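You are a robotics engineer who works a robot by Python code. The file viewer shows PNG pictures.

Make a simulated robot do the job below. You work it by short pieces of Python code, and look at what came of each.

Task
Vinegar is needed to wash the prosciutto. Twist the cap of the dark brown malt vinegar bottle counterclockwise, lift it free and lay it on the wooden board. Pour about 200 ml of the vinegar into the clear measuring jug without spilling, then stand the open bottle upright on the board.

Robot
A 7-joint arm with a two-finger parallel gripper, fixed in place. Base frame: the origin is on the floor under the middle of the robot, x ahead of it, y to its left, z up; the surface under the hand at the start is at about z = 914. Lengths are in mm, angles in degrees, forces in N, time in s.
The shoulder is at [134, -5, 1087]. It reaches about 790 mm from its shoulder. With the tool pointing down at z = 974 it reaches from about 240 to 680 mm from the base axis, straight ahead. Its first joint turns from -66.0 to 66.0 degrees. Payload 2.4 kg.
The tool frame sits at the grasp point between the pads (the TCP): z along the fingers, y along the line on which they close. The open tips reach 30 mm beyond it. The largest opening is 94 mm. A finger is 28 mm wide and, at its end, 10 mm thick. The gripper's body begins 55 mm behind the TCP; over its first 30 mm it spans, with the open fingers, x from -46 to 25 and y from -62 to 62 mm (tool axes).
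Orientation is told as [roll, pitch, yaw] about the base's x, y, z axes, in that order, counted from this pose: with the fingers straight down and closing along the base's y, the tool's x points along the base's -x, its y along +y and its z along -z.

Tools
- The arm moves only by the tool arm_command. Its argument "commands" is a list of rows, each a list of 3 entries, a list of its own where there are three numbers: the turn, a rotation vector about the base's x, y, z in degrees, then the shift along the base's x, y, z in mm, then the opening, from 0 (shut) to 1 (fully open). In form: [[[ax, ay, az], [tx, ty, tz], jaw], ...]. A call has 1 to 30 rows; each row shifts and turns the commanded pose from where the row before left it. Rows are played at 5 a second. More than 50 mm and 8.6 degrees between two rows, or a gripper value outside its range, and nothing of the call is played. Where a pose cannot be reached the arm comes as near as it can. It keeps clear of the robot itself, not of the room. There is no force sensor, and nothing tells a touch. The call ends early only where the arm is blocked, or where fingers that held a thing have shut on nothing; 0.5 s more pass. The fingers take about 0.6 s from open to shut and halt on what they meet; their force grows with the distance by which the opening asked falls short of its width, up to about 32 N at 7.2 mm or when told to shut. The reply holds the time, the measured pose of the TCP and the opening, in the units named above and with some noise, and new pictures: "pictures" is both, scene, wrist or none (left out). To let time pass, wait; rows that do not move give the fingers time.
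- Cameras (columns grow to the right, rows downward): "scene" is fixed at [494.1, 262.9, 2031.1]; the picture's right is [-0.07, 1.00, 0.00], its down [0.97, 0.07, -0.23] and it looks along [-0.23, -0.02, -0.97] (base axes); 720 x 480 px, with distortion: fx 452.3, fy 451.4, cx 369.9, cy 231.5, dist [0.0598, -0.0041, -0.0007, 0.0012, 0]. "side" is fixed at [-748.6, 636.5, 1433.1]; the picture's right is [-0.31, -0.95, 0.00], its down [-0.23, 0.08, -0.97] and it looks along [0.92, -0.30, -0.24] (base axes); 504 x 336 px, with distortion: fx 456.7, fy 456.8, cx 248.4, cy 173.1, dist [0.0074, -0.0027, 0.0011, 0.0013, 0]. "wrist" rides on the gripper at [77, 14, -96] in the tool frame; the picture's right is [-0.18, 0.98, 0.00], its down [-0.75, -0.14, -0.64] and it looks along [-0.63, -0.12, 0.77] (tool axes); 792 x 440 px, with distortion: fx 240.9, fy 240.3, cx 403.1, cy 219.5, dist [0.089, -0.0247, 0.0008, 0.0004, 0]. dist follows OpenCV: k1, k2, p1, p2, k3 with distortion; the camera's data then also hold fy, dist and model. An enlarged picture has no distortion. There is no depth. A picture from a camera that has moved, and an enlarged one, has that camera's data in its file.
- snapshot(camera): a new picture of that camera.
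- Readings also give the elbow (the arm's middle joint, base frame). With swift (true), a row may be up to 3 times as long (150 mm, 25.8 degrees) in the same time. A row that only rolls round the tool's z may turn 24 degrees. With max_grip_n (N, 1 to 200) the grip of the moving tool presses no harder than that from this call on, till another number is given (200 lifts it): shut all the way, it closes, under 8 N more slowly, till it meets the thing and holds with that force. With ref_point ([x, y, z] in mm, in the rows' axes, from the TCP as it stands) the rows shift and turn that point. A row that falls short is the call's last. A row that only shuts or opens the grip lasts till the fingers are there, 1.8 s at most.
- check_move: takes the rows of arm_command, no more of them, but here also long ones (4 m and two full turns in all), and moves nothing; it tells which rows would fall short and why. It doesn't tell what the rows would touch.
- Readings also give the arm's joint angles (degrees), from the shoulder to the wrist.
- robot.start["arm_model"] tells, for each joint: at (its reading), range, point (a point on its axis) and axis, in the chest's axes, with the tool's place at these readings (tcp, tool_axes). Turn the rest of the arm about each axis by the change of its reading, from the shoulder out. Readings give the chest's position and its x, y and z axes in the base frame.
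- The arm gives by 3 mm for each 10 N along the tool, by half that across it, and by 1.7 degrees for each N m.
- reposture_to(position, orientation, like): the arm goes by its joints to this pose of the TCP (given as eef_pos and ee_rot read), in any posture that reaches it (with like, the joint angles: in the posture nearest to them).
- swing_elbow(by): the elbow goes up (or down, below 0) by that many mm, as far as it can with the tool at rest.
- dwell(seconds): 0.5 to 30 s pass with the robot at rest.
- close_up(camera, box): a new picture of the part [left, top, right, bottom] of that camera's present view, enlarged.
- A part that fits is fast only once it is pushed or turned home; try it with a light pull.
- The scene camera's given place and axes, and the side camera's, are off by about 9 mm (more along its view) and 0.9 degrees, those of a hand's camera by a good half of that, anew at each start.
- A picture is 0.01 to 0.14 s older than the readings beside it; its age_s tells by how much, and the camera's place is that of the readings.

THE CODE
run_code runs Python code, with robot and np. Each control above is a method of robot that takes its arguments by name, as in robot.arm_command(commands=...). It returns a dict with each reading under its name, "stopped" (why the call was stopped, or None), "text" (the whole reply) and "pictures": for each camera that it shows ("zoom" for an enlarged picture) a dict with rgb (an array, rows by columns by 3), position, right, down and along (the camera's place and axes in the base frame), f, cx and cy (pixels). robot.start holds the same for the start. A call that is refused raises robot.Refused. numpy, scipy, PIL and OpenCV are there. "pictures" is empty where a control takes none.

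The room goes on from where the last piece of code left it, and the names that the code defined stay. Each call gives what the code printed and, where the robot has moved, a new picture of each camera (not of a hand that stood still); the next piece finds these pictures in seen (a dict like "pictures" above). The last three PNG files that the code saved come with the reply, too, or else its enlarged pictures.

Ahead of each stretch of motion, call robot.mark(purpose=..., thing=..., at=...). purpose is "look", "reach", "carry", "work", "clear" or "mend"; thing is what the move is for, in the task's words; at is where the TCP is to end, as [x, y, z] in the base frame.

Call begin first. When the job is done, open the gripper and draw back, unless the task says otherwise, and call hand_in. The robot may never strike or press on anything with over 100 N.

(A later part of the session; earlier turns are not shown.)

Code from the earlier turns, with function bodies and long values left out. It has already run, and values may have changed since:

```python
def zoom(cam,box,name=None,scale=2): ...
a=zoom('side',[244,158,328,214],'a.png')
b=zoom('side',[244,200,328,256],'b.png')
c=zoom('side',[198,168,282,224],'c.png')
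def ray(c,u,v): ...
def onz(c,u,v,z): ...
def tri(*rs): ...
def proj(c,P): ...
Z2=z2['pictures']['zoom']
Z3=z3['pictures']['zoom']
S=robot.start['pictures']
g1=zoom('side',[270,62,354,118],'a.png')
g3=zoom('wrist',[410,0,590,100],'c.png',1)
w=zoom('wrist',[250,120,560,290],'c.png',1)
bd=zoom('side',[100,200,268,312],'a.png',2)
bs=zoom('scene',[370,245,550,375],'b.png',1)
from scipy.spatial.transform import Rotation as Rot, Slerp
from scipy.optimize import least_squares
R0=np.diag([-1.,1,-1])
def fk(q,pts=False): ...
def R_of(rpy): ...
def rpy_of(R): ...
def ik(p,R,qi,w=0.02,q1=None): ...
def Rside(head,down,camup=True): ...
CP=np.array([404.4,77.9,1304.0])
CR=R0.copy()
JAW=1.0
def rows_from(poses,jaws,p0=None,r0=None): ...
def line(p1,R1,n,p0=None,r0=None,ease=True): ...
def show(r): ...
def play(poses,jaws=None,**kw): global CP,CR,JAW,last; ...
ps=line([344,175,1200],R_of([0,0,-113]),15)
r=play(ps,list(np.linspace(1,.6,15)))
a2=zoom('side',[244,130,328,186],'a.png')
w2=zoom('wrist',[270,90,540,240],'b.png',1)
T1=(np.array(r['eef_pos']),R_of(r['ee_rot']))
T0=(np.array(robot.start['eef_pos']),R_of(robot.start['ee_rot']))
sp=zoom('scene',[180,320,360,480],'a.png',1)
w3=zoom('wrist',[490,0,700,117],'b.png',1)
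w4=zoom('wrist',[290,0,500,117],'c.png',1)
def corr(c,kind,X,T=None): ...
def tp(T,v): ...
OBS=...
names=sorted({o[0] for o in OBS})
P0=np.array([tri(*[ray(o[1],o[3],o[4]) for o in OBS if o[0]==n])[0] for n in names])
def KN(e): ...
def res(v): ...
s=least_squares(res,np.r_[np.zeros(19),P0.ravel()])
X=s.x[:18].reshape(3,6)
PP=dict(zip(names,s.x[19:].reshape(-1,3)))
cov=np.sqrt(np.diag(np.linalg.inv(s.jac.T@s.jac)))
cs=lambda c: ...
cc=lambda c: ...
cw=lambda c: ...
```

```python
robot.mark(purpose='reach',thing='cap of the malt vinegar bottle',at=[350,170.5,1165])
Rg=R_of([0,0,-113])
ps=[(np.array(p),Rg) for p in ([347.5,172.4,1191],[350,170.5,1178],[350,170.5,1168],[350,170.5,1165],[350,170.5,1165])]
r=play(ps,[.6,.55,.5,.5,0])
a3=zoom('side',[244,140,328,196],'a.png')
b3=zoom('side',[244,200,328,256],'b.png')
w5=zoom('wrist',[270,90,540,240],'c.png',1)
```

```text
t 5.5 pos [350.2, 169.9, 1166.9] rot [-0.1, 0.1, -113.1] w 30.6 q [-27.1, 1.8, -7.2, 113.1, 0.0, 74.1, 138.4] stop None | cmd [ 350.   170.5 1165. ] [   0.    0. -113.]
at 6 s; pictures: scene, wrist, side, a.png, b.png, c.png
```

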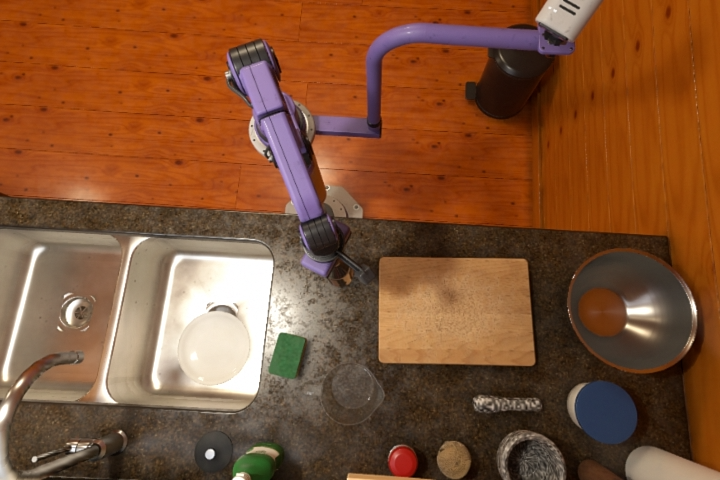

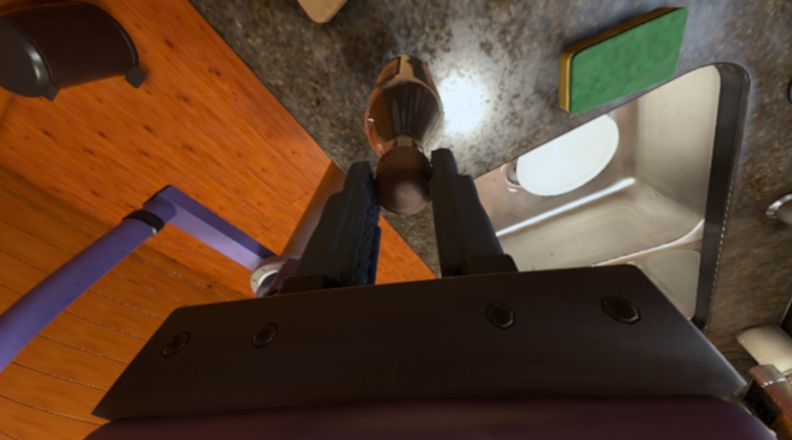

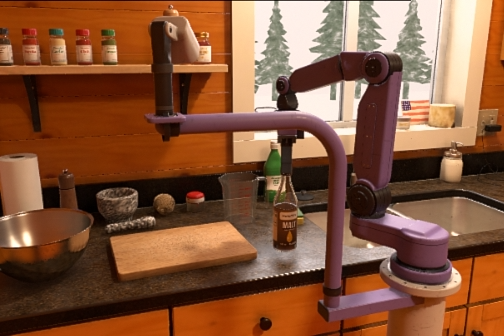

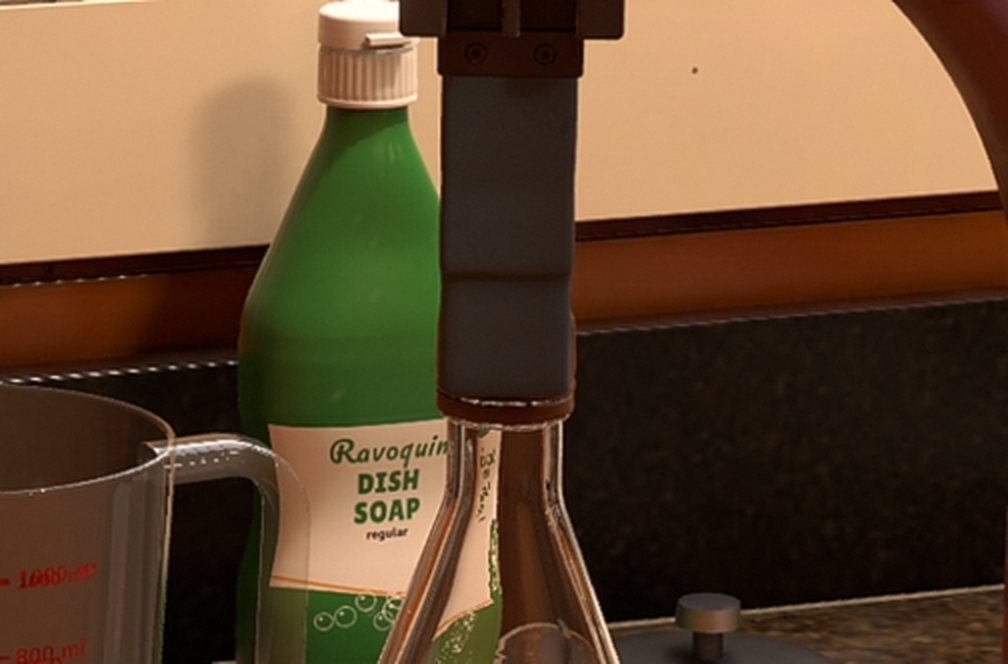

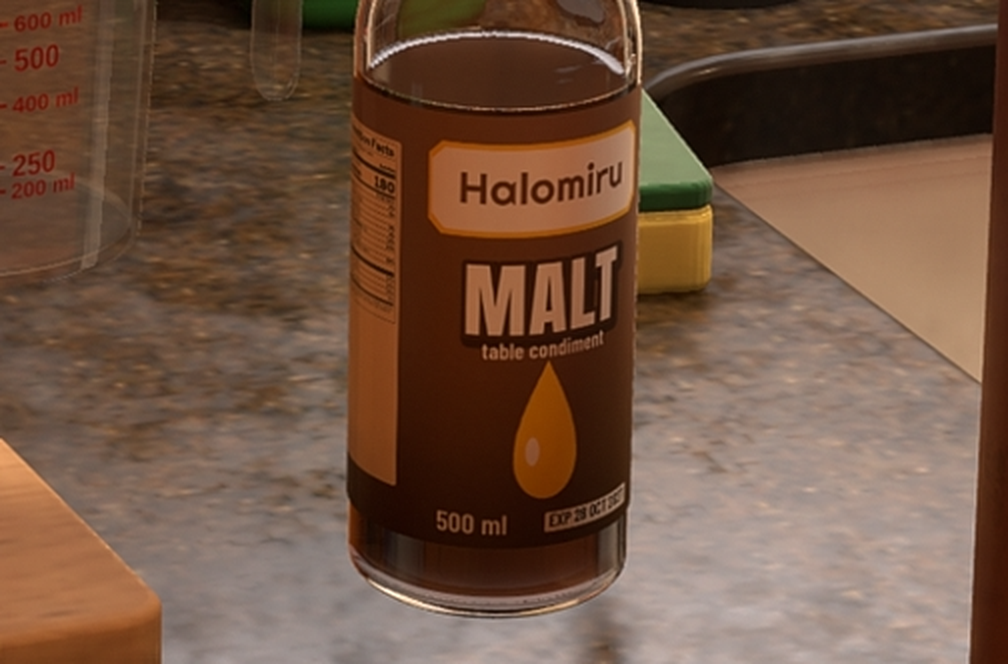

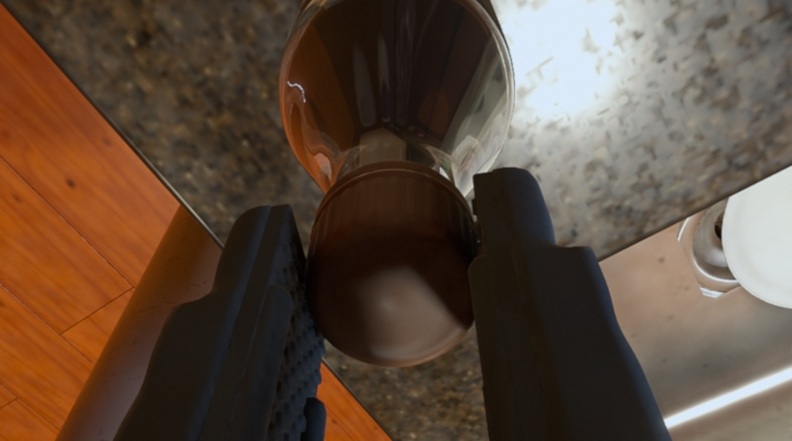

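```python
robot.mark(purpose='work',thing='cap of the malt vinegar bottle',at=[350,170,1167])
ps=[(np.array([350,170.3,z]),R_of([0,0,y])) for z,y in ((1161.5,-113),(1159,-113),(1159,-110),(1159,-104),(1159,-96),(1159,-88),(1159,-80),(1159,-73),(1159,-68))]
r=play(ps,0)
a3=zoom('side',[244,140,328,196],'a.png')
b3=zoom('side',[244,200,328,256],'b.png')
```

```text
t 7.7 pos [350.5, 169.5, 1166.8] rot [0.0, 0.1, -68.7] w 30.5 q [-21.0, -7.4, -7.1, 113.0, 0.1, 74.0, 97.1] stop None | cmd [ 350.   170.3 1159. ] [  0.   0. -68.]
at 8 s; pictures: scene, wrist, side, a.png, b.png
```

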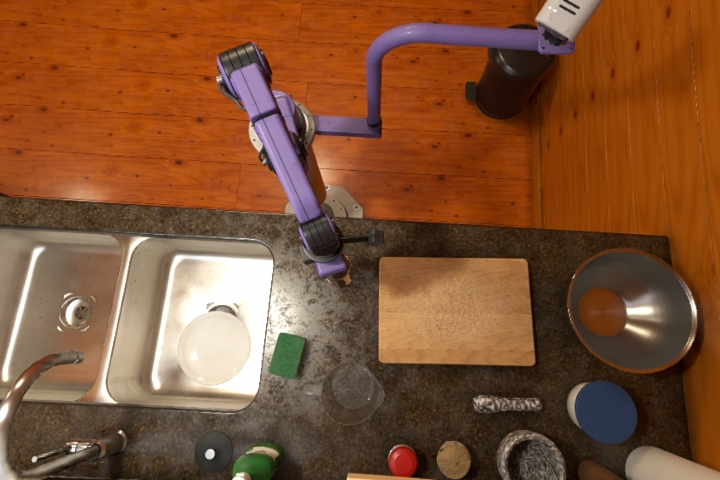

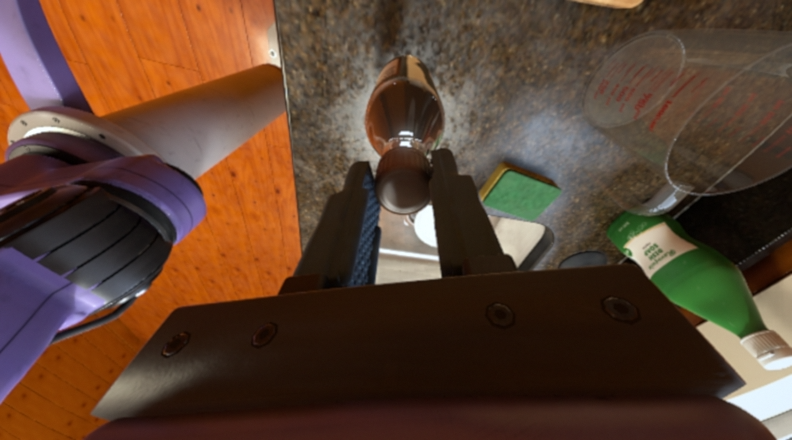

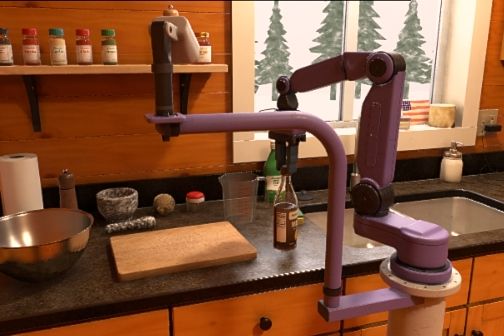

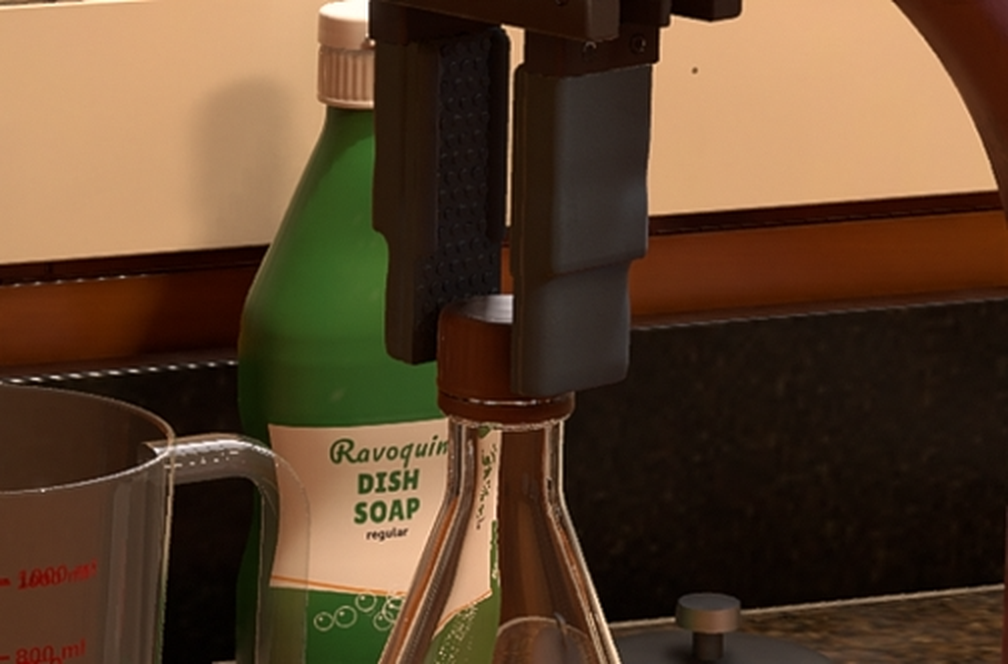

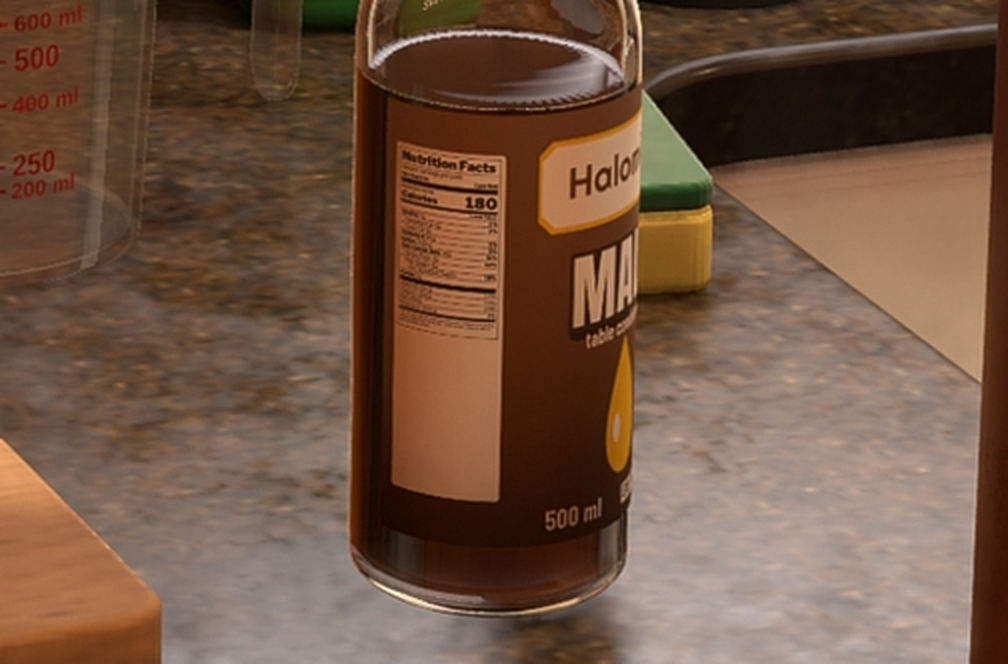

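```python
robot.mark(purpose='work',thing='cap of the malt vinegar bottle',at=[350,170,1167])
ps=[(np.array([350,170.3,z]),R_of([0,0,y])) for z,y in ((1156,-68),(1153.3,-68),(1153.3,-66),(1153.3,-60),(1153.3,-52),(1153.3,-44),(1153.3,-38))]
r=play(ps,0)
a3=zoom('side',[244,140,328,196],'a.png')
b3=zoom('side',[244,200,328,256],'b.png')
```

```text
t 9.4 pos [351.3, 169.7, 1166.7] rot [0.3, -0.1, -38.4] w 30.5 q [-15.2, -16.1, -6.5, 112.4, 0.0, 73.8, 69.6] stop None | cmd [ 350.   170.3 1153.3] [  0.   0. -38.]
at 9 s; pictures: scene, wrist, side, a.png, b.png
```

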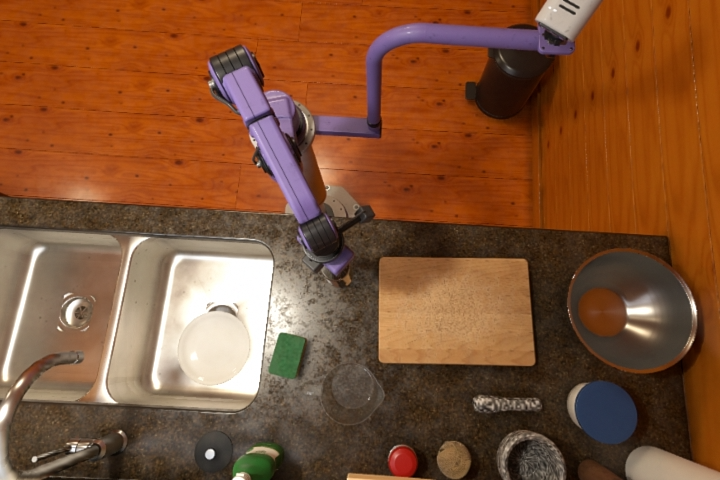

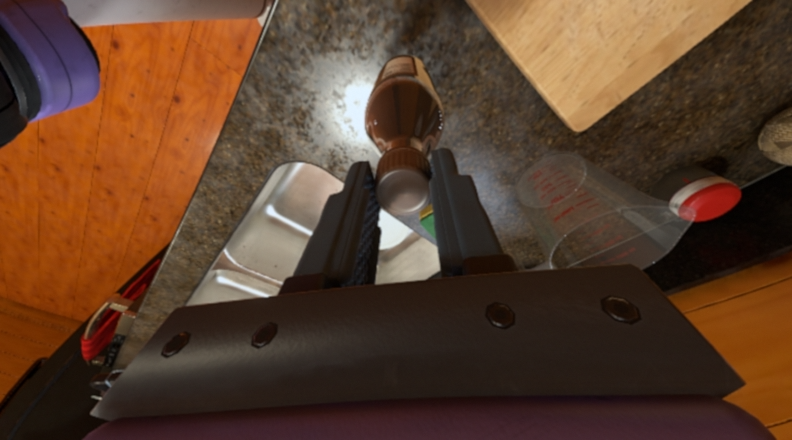

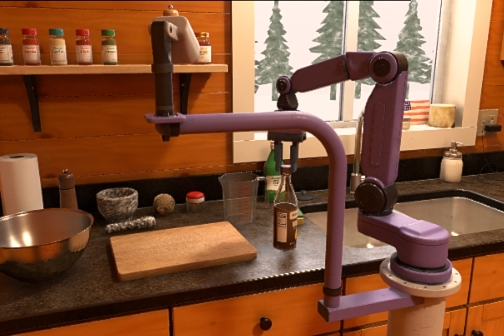

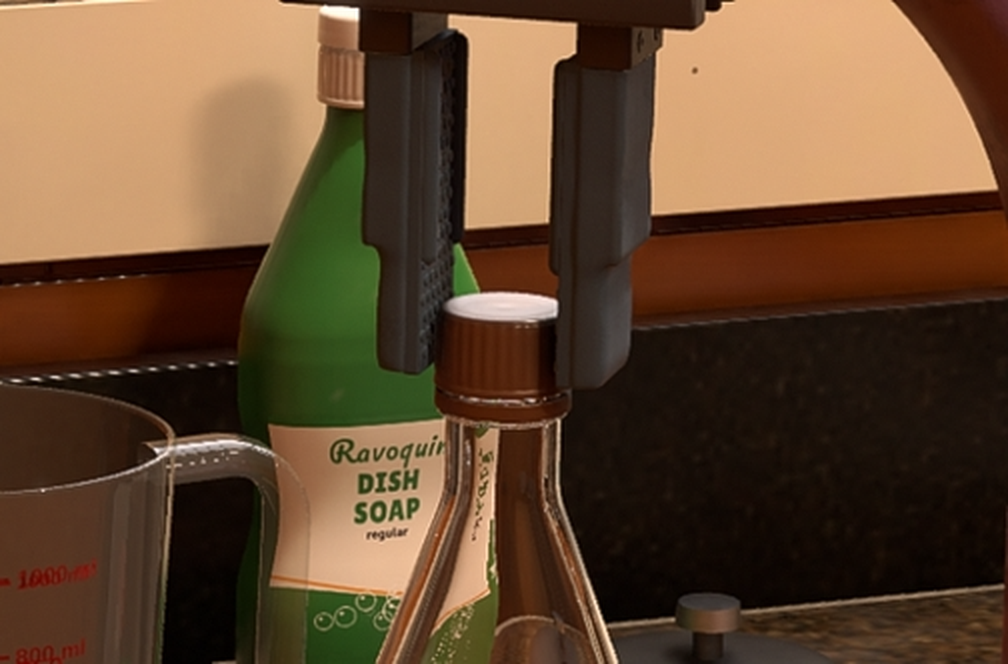

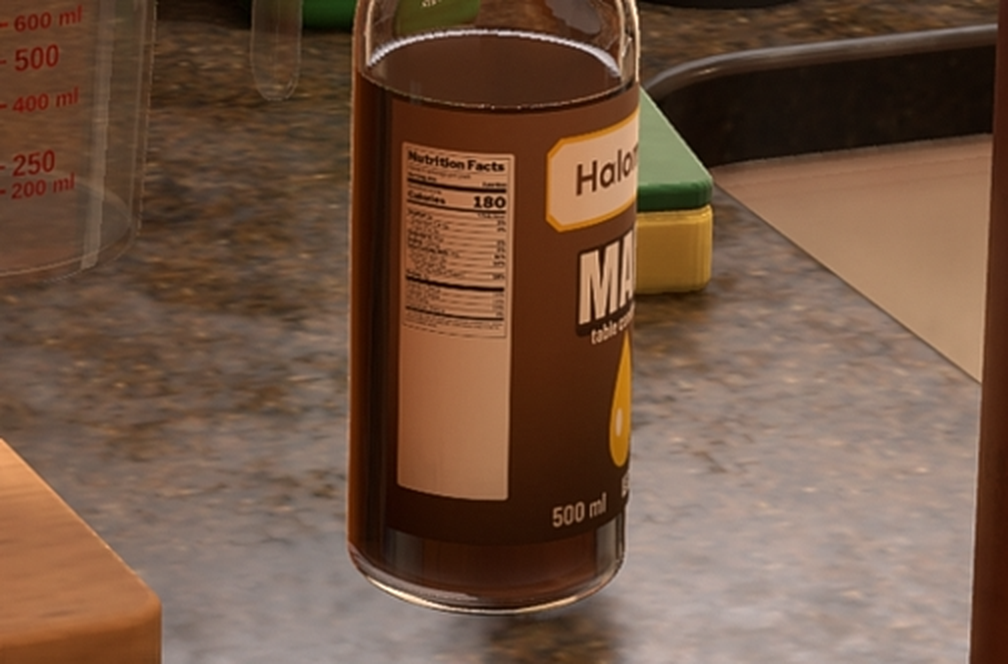

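```python
robot.mark(purpose='work',thing='cap of the malt vinegar bottle',at=[350,170,1169])
ys=np.linspace(-38,196,29)[1:]
zs=np.r_[1156,1158.5,1160.5,np.linspace(1161,1165,25)]
ps=[(np.array([350,170.3,z]),R_of([0,0,y])) for z,y in zip(zs,ys)]
print(robot.check_move(commands=rows_from(ps,[0]*28))['text'])
r=play(ps,0)
print(r['text'])
a3=zoom('side',[244,140,328,196],'a.png')
b3=zoom('side',[244,200,328,256],'b.png')
w5=zoom('wrist',[270,90,540,240],'c.png',1)
```

```text
every row is in reach
t 15.6 pos [351.1, 170.0, 1168.1] rot [0.2, 0.2, -163.9] w 30.6 q [11.1, -53.2, 0.4, 104.7, -0.4, 75.0, -153.9] stop None | cmd [ 350.   170.3 1165. ] [   0.    0. -164.]
time_s: 15.6
eef_pos: [351.1, 170.0, 1168.1]
ee_rot: [0.2, 0.2, -163.9]
width: 30.6
joint angles: [11.1, -53.2, 0.4, 104.7, -0.4, 75.0, -153.9]
elbow: [152.9, -5.8, 1410.1]
joints allow a turn about the tool's z of: [350.0, -20.0]
chest position: [-0.1, -0.1, 1119.7]
chest axes: [[1.0, 0.0, 0.0], [0.0, 1.0, 0.0], [0.0, 0.0, 1.0]]
at 16 s; pictures: scene, wrist, side, a.png, b.png, c.png
```

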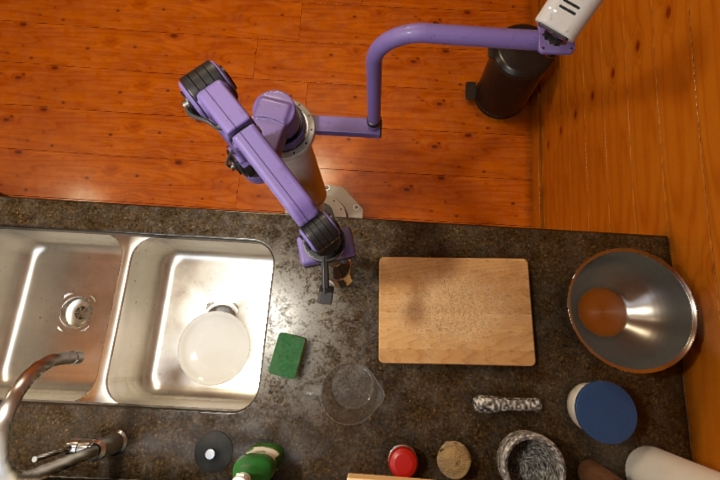

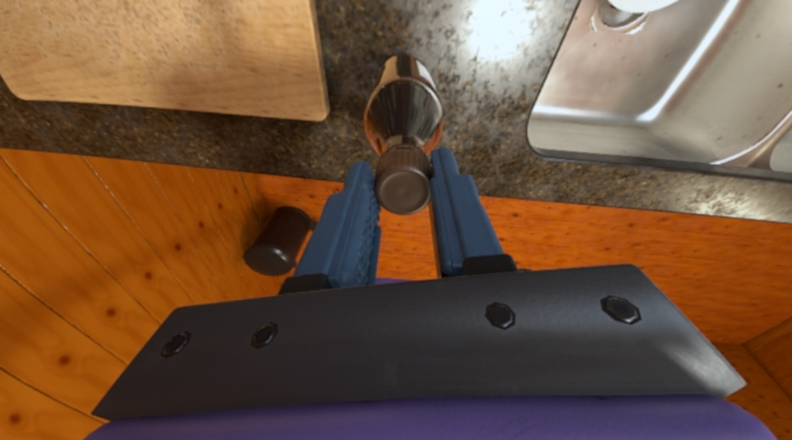

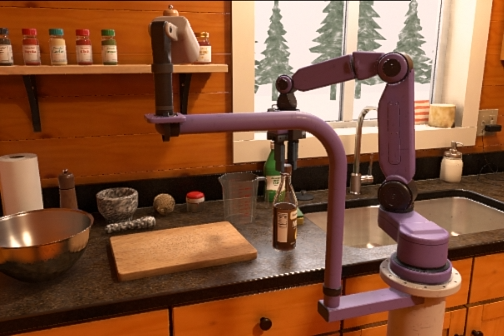

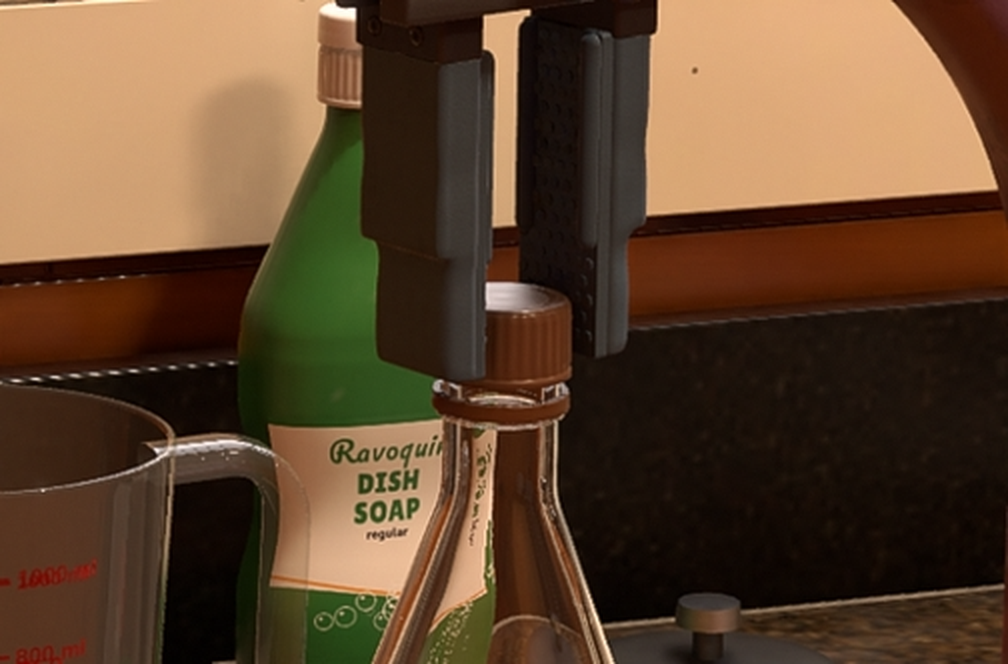

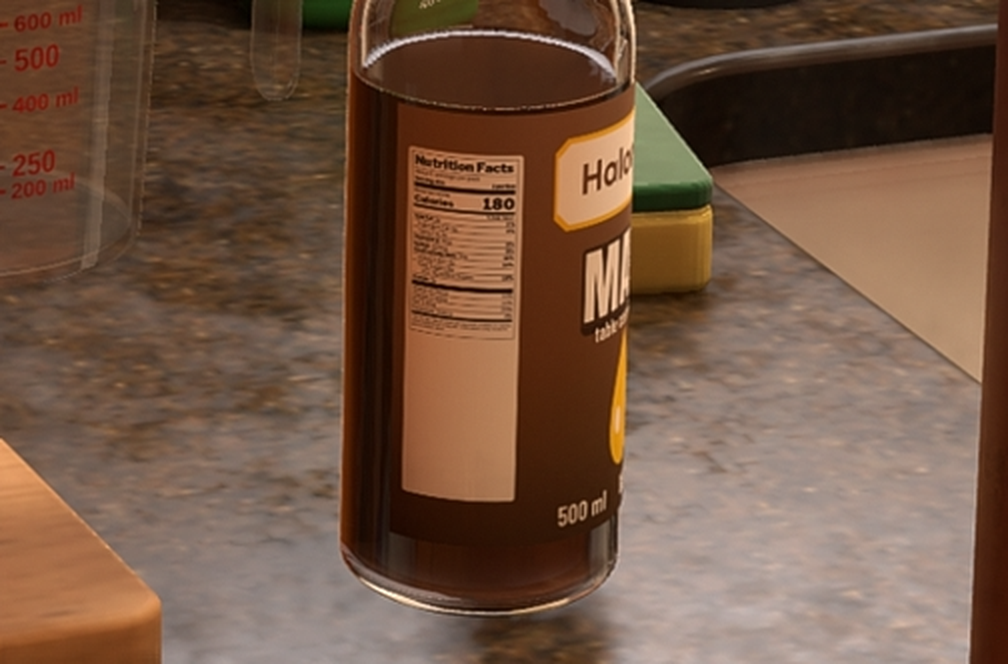

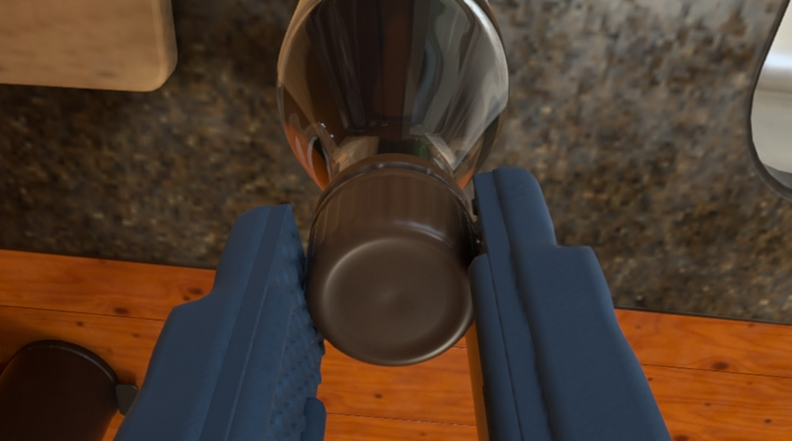

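```python
robot.mark(purpose='work',thing='cap of the malt vinegar bottle',at=[351,170,1174])
ps=[(np.array([350.6,170.6,z]),R_of([0,0,y])) for z,y in ((1166.5,203),(1168.5,210),(1171.5,210),(1174,210))]
r=play(ps,0)
a3=zoom('side',[244,140,328,196],'a.png')
b3=zoom('side',[244,200,328,256],'b.png')
```

```text
t 16.6 pos [350.7, 170.1, 1171.1] rot [-0.1, -0.1, -150.1] w 30.6 q [12.4, -54.5, 0.5, 103.8, 0.0, 75.7, -167.8] stop None | cmd [ 350.6  170.6 1174. ] [   0.    0. -150.]
at 17 s; pictures: scene, wrist, side, a.png, b.png
```

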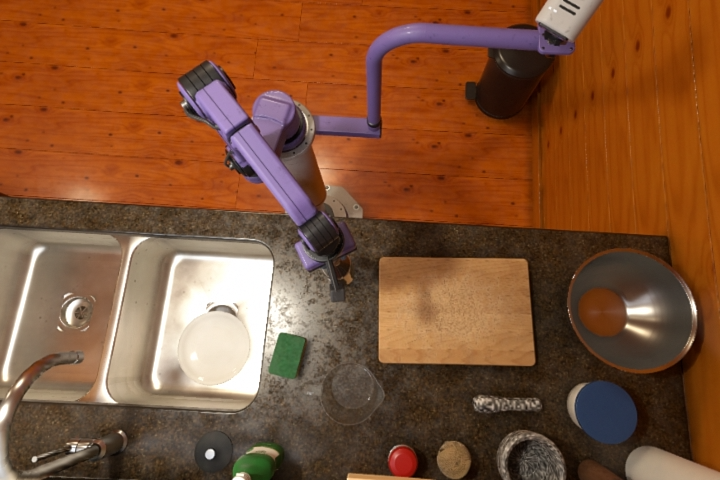

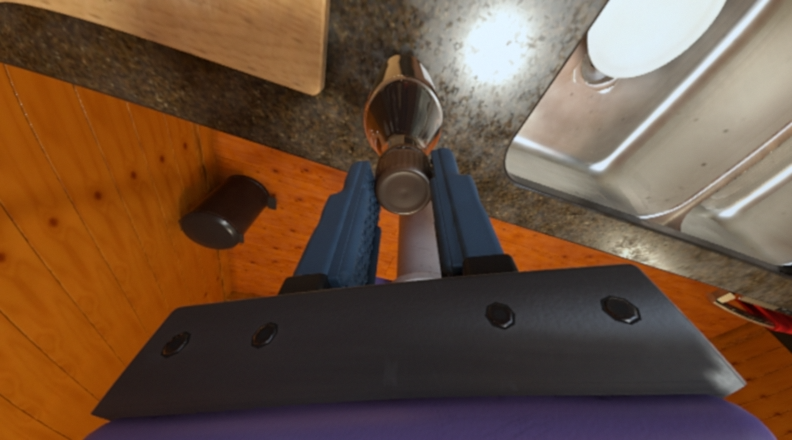

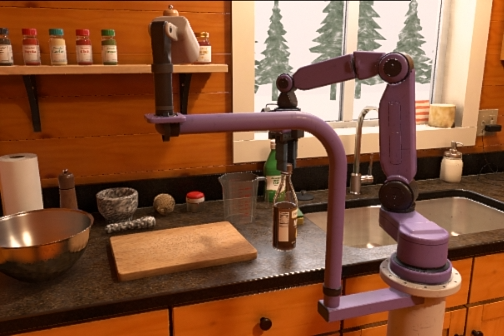

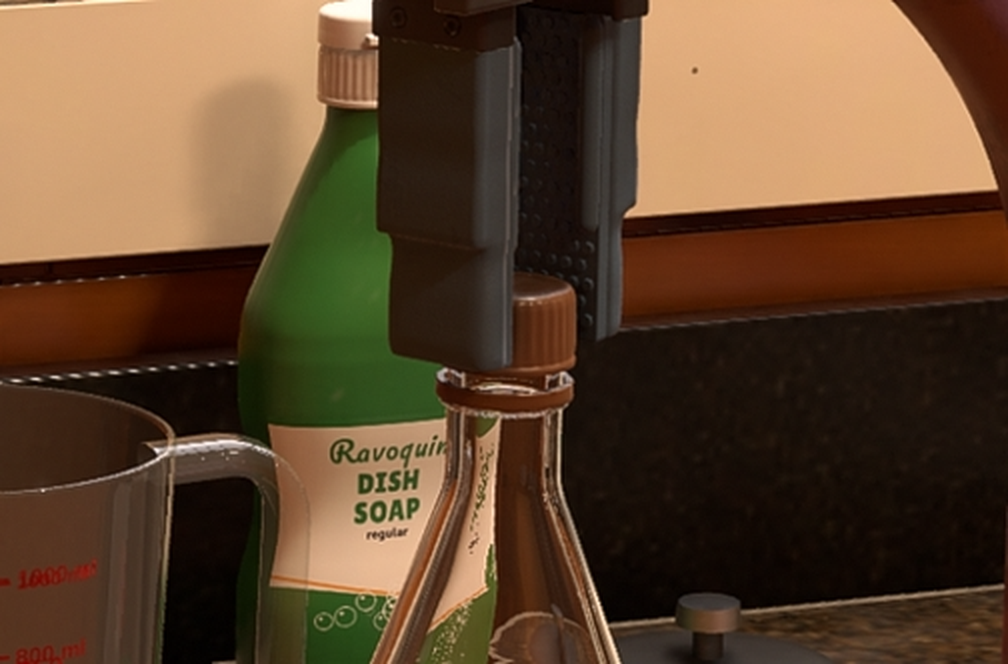

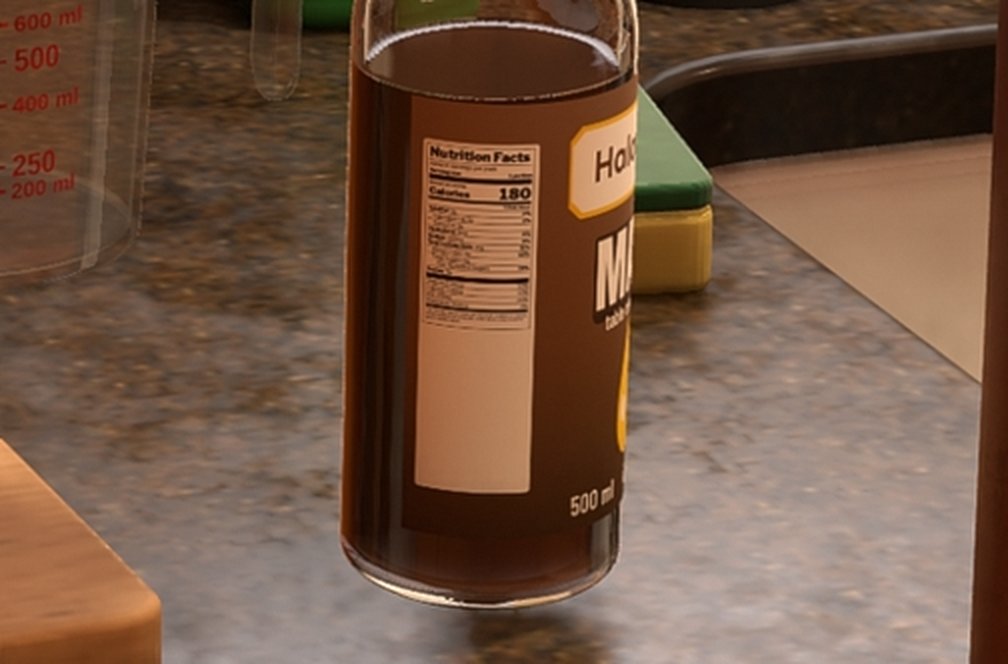

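```python
robot.mark(purpose='work',thing='cap of the malt vinegar bottle',at=[351,170.5,1168])
pc=np.array([350.8,170.9,1168.0])
ps=[(np.array([350.7,170.8,1170.5]),R_of([0,0,210])),(pc,R_of([0,0,210])),(pc,R_of([0,0,210]))]
js=[0,0,.55]
for y in np.linspace(210,-135,16)[1:]:
    ps.append((pc,R_of([0,0,y])));js.append(.55)
r=play(ps,js)
a3=zoom('side',[244,140,328,196],'a.png')
w5=zoom('wrist',[270,90,540,240],'c.png',1)
```

```text
t 21.0 pos [350.6, 169.8, 1168.5] rot [-0.3, 0.2, -135.2] w 51.3 q [-30.4, 7.2, -7.2, 112.6, 0.4, 74.6, 158.3] stop None | cmd [ 350.8  170.9 1168. ] [   0.    0. -135.]
at 21 s; pictures: scene, wrist, side, a.png, c.png
```

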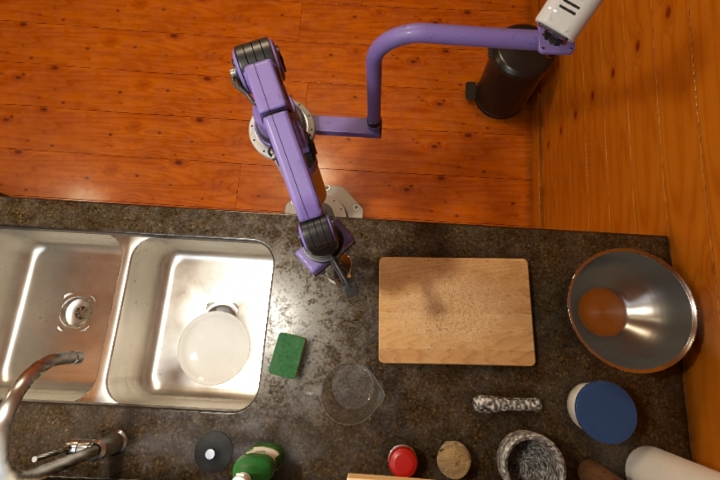

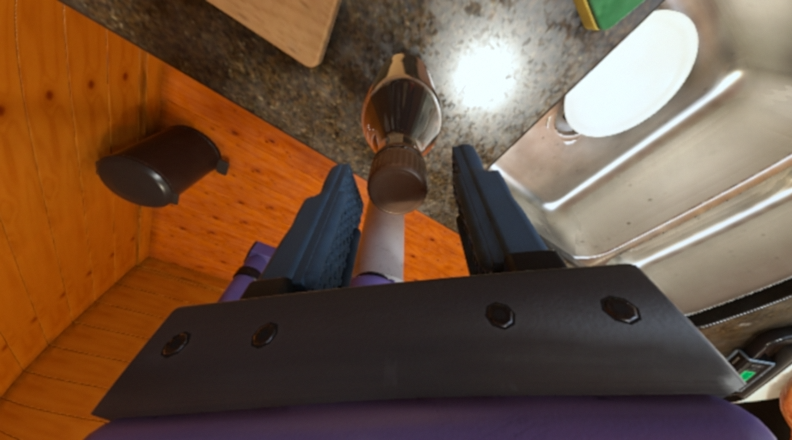

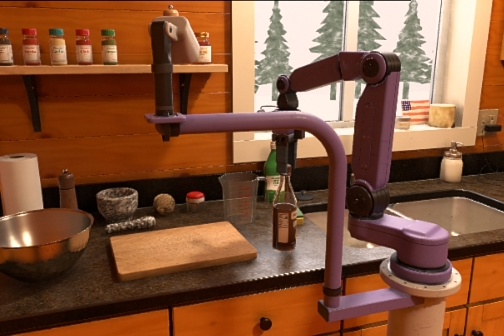

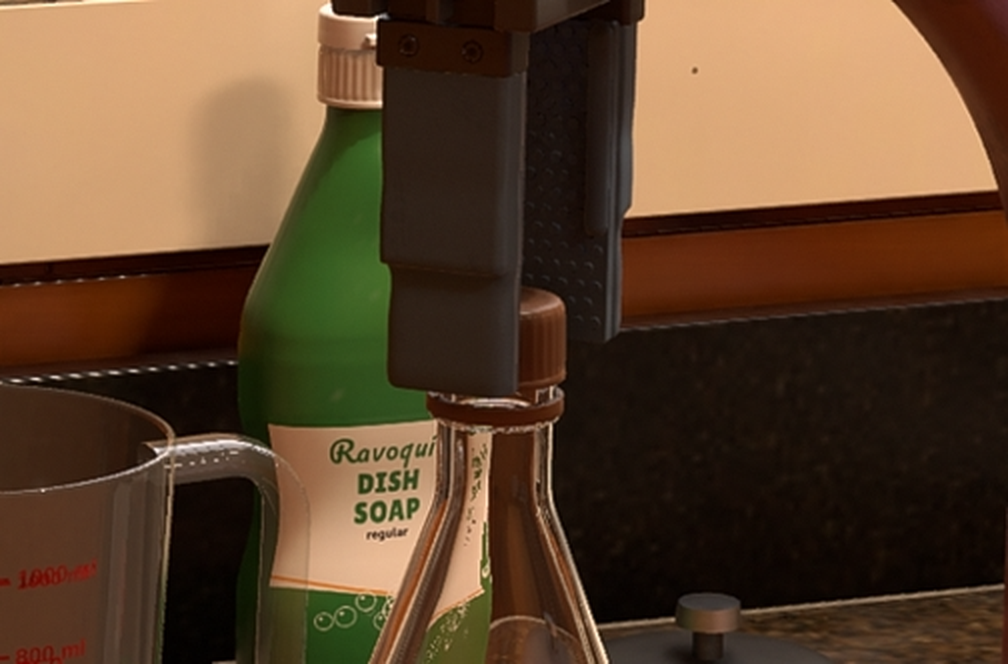

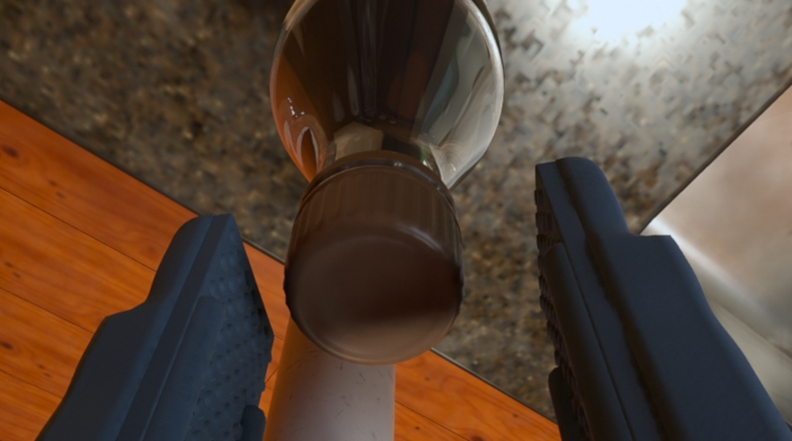

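```python
robot.mark(purpose='work',thing='cap of the malt vinegar bottle',at=[349,173,1171])
pc=np.array([349.2,173.2,1168.3])
ps=[(pc,R_of([0,0,-135])),(pc,R_of([0,0,-135]))]
js=[.45,0]
for y in np.r_[-127,np.linspace(-127,200,21)[1:]]:
    ps.append((pc,R_of([0,0,y])));js.append(0)
r=play(ps,js)
a3=zoom('side',[244,140,328,196],'a.png')
b3=zoom('side',[244,200,328,256],'b.png')
w5=zoom('wrist',[270,90,540,240],'c.png',1)
```

```text
t 26.3 pos [348.6, 172.1, 1169.6] rot [-0.1, 0.2, -159.7] w 30.3 q [11.2, -53.6, 0.2, 104.7, 0.1, 74.9, -157.9] stop None | cmd [ 349.2  173.2 1168.3] [   0.    0. -160.]
at 26 s; pictures: scene, wrist, side, a.png, b.png, c.png
```

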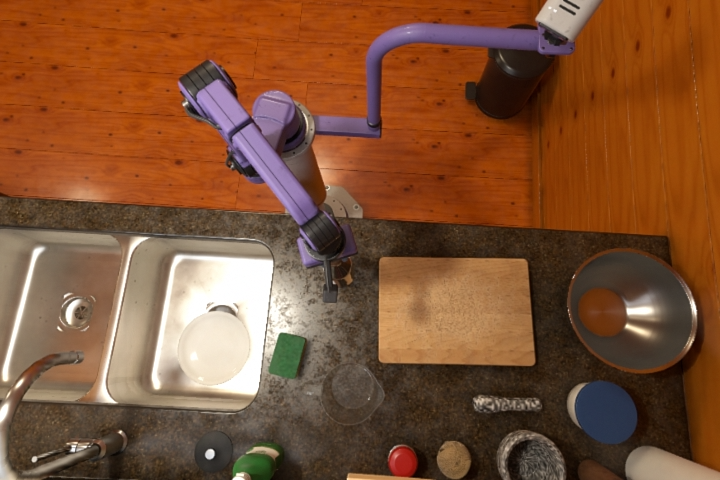

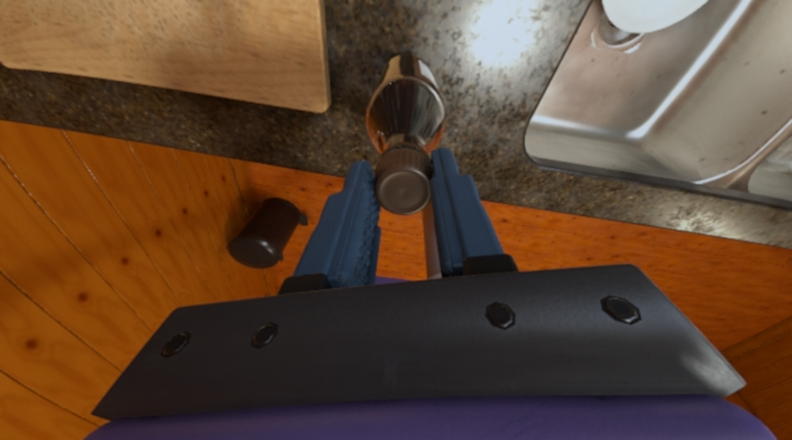

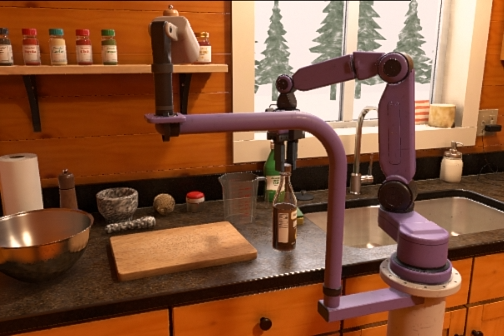

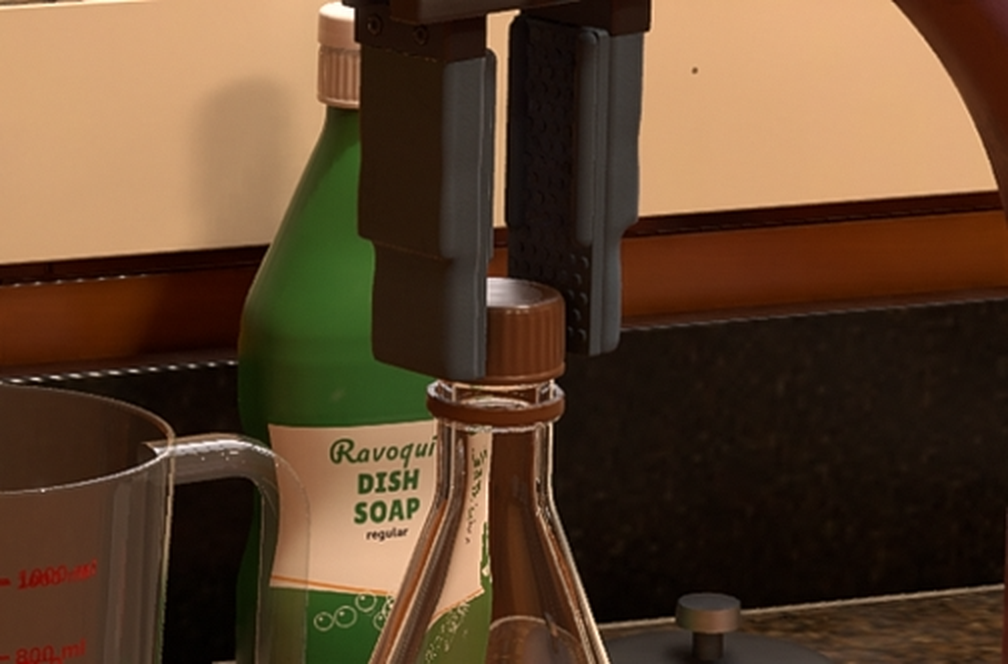

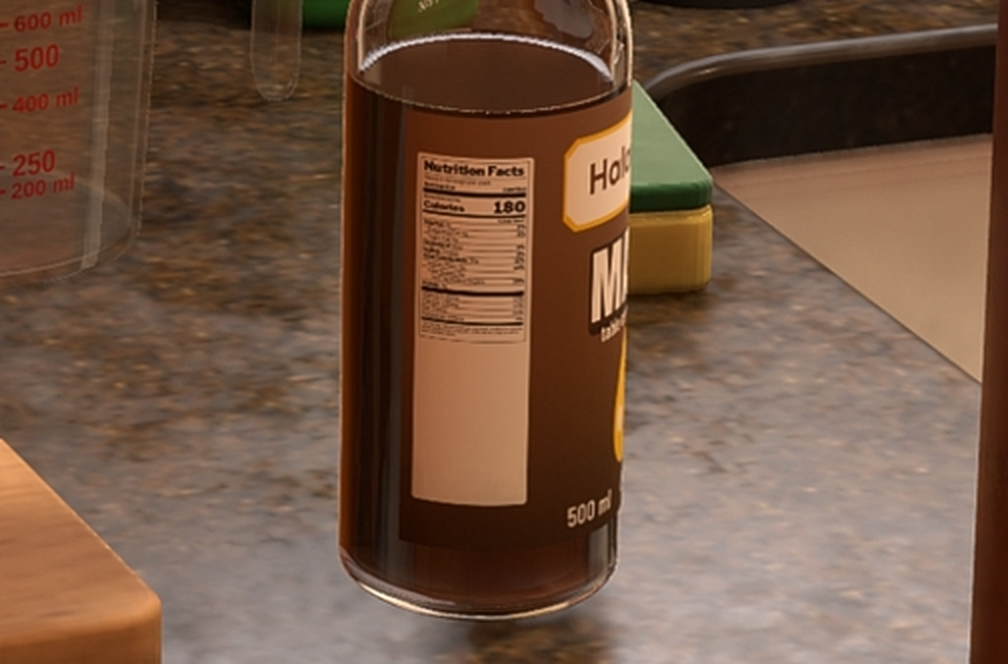

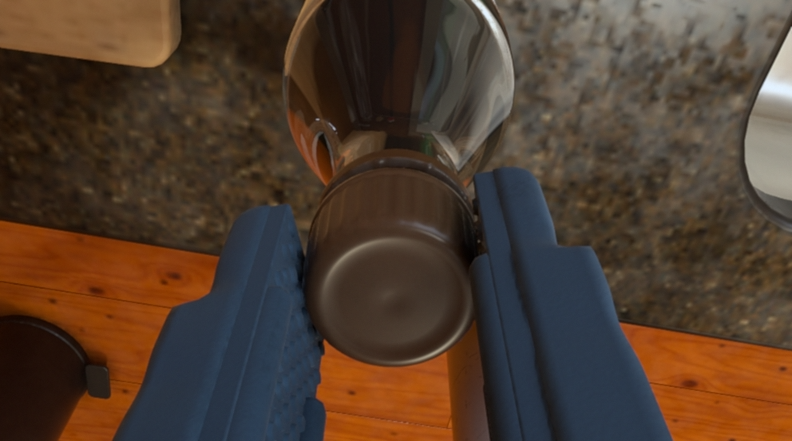

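```python
robot.mark(purpose='carry',thing='cap of the malt vinegar bottle',at=[349,173,1179])
ps=[(np.array([349.0,172.8,z]),R_of([0,0,200])) for z in (1171,1175,1179)]
r=play(ps,0)
a3=zoom('side',[244,140,328,196],'a.png')
b3=zoom('side',[244,200,328,256],'b.png')
```

```text
t 27.1 pos [348.4, 172.4, 1179.6] rot [-0.2, 0.1, -159.9] w 30.3 q [11.0, -53.2, -0.3, 102.9, 0.1, 77.1, -157.9] stop None | cmd [ 349.   172.8 1179. ] [   0.    0. -160.]
at 27 s; pictures: scene, wrist, side, a.png, b.png
```

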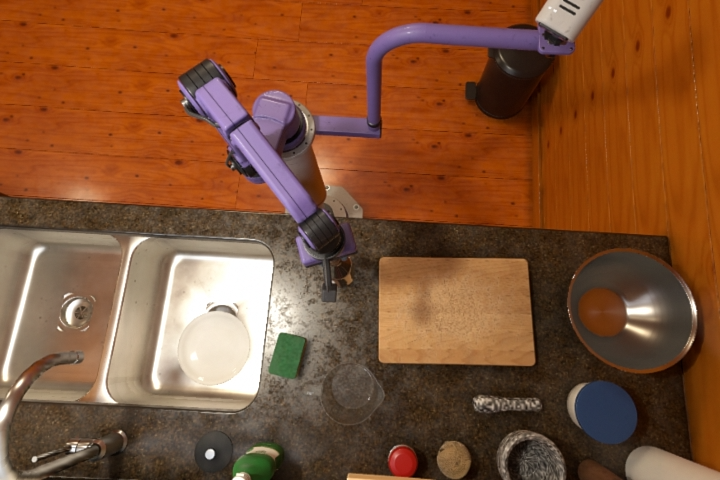

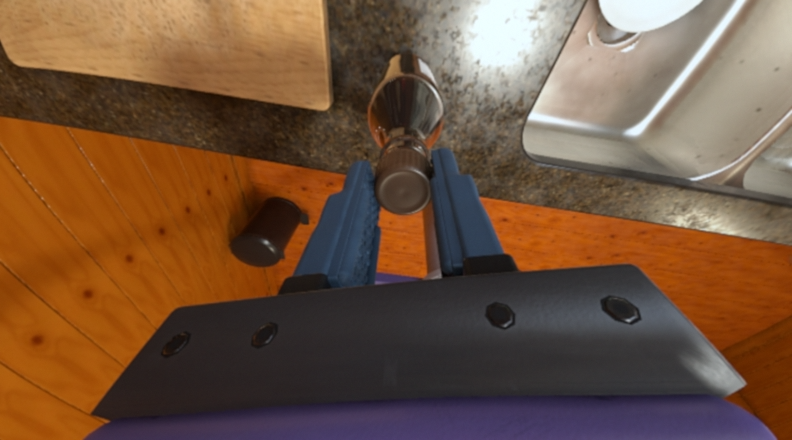

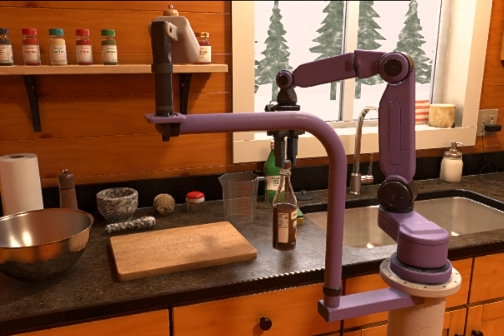

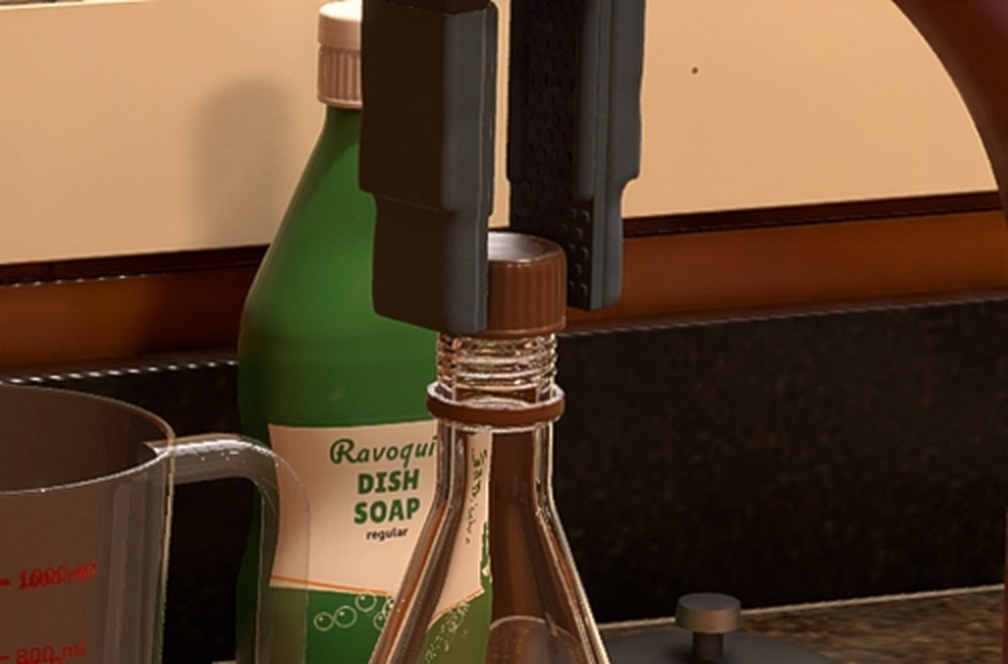

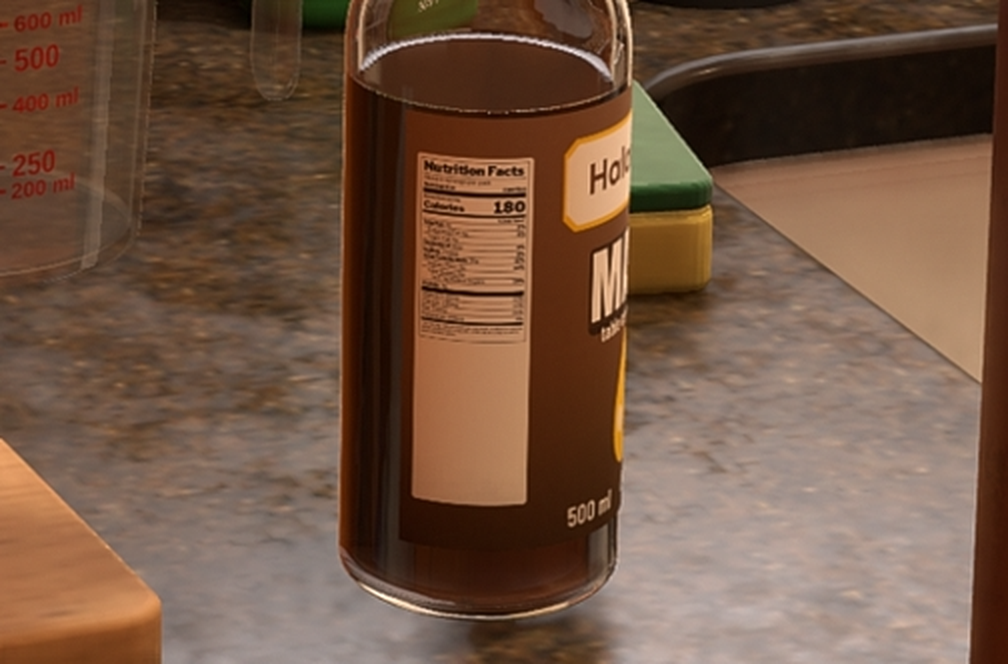

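```python
from scipy.interpolate import PchipInterpolator as PC
def curve(keys):
    k=np.array([x[0] for x in keys]);V=np.array([x[1] for x in keys],float)
    return PC(k,V)(np.arange(1,k[-1]+1))
def steps(ps):
    rw=rows_from(ps,[0]*len(ps));return np.array([[np.linalg.norm(x[0]),np.linalg.norm(x[1])] for x in rw]).T
V=curve([(0,[349,172.8,1179,200]),(1,[349,172.8,1194,200]),(2,[349.5,175,1210,194]),(4,[358,220,1214,177]),(7,[380,340,1180,152]),(10,[396,420,1090,127]),(13,[400,440,995,102]),(14,[400,440,979,97]),(15,[400,440,972,97]),(16,[400,440,968.3,97])])
ps=[(v[:3],R_of([0,0,v[3]])) for v in V]
print(steps(ps))
robot.mark(purpose='carry',thing='cap of the malt vinegar bottle',at=[400,440,969])
r=play(ps,0)
u=proj(cs(S['side']),[400,440,945])[0];print(u)
a3=zoom('side',[int(u[0])-42,int(u[1])-28,int(u[0])+42,int(u[1])+28],'a.png')
a4=zoom('side',[244,158,328,214],'b.png')
s4=zoom('scene',[280,225,400,305],'c.png',1)
```

```text
[[ 0.   6.   8.1  8.9  8.4  8.3  8.3  8.3  8.3  8.3  8.9  8.9  7.3  5.
   0.   0. ]
 [15.  16.2 16.9 29.2 37.5 46.9 42.9 40.9 44.2 38.3 35.3 35.2 26.9 16.
   7.   3.7]]
Traceback (most recent call last):
  File "code17", line 11, in <module>
    r=play(ps,0)
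  File "code6", line 23, in play
    last=robot.arm_command(commands=rows,**kw)
Refused: row 4 steps farther than a row can; nothing moved
at 27 s; pictures: scene, wrist, side
```

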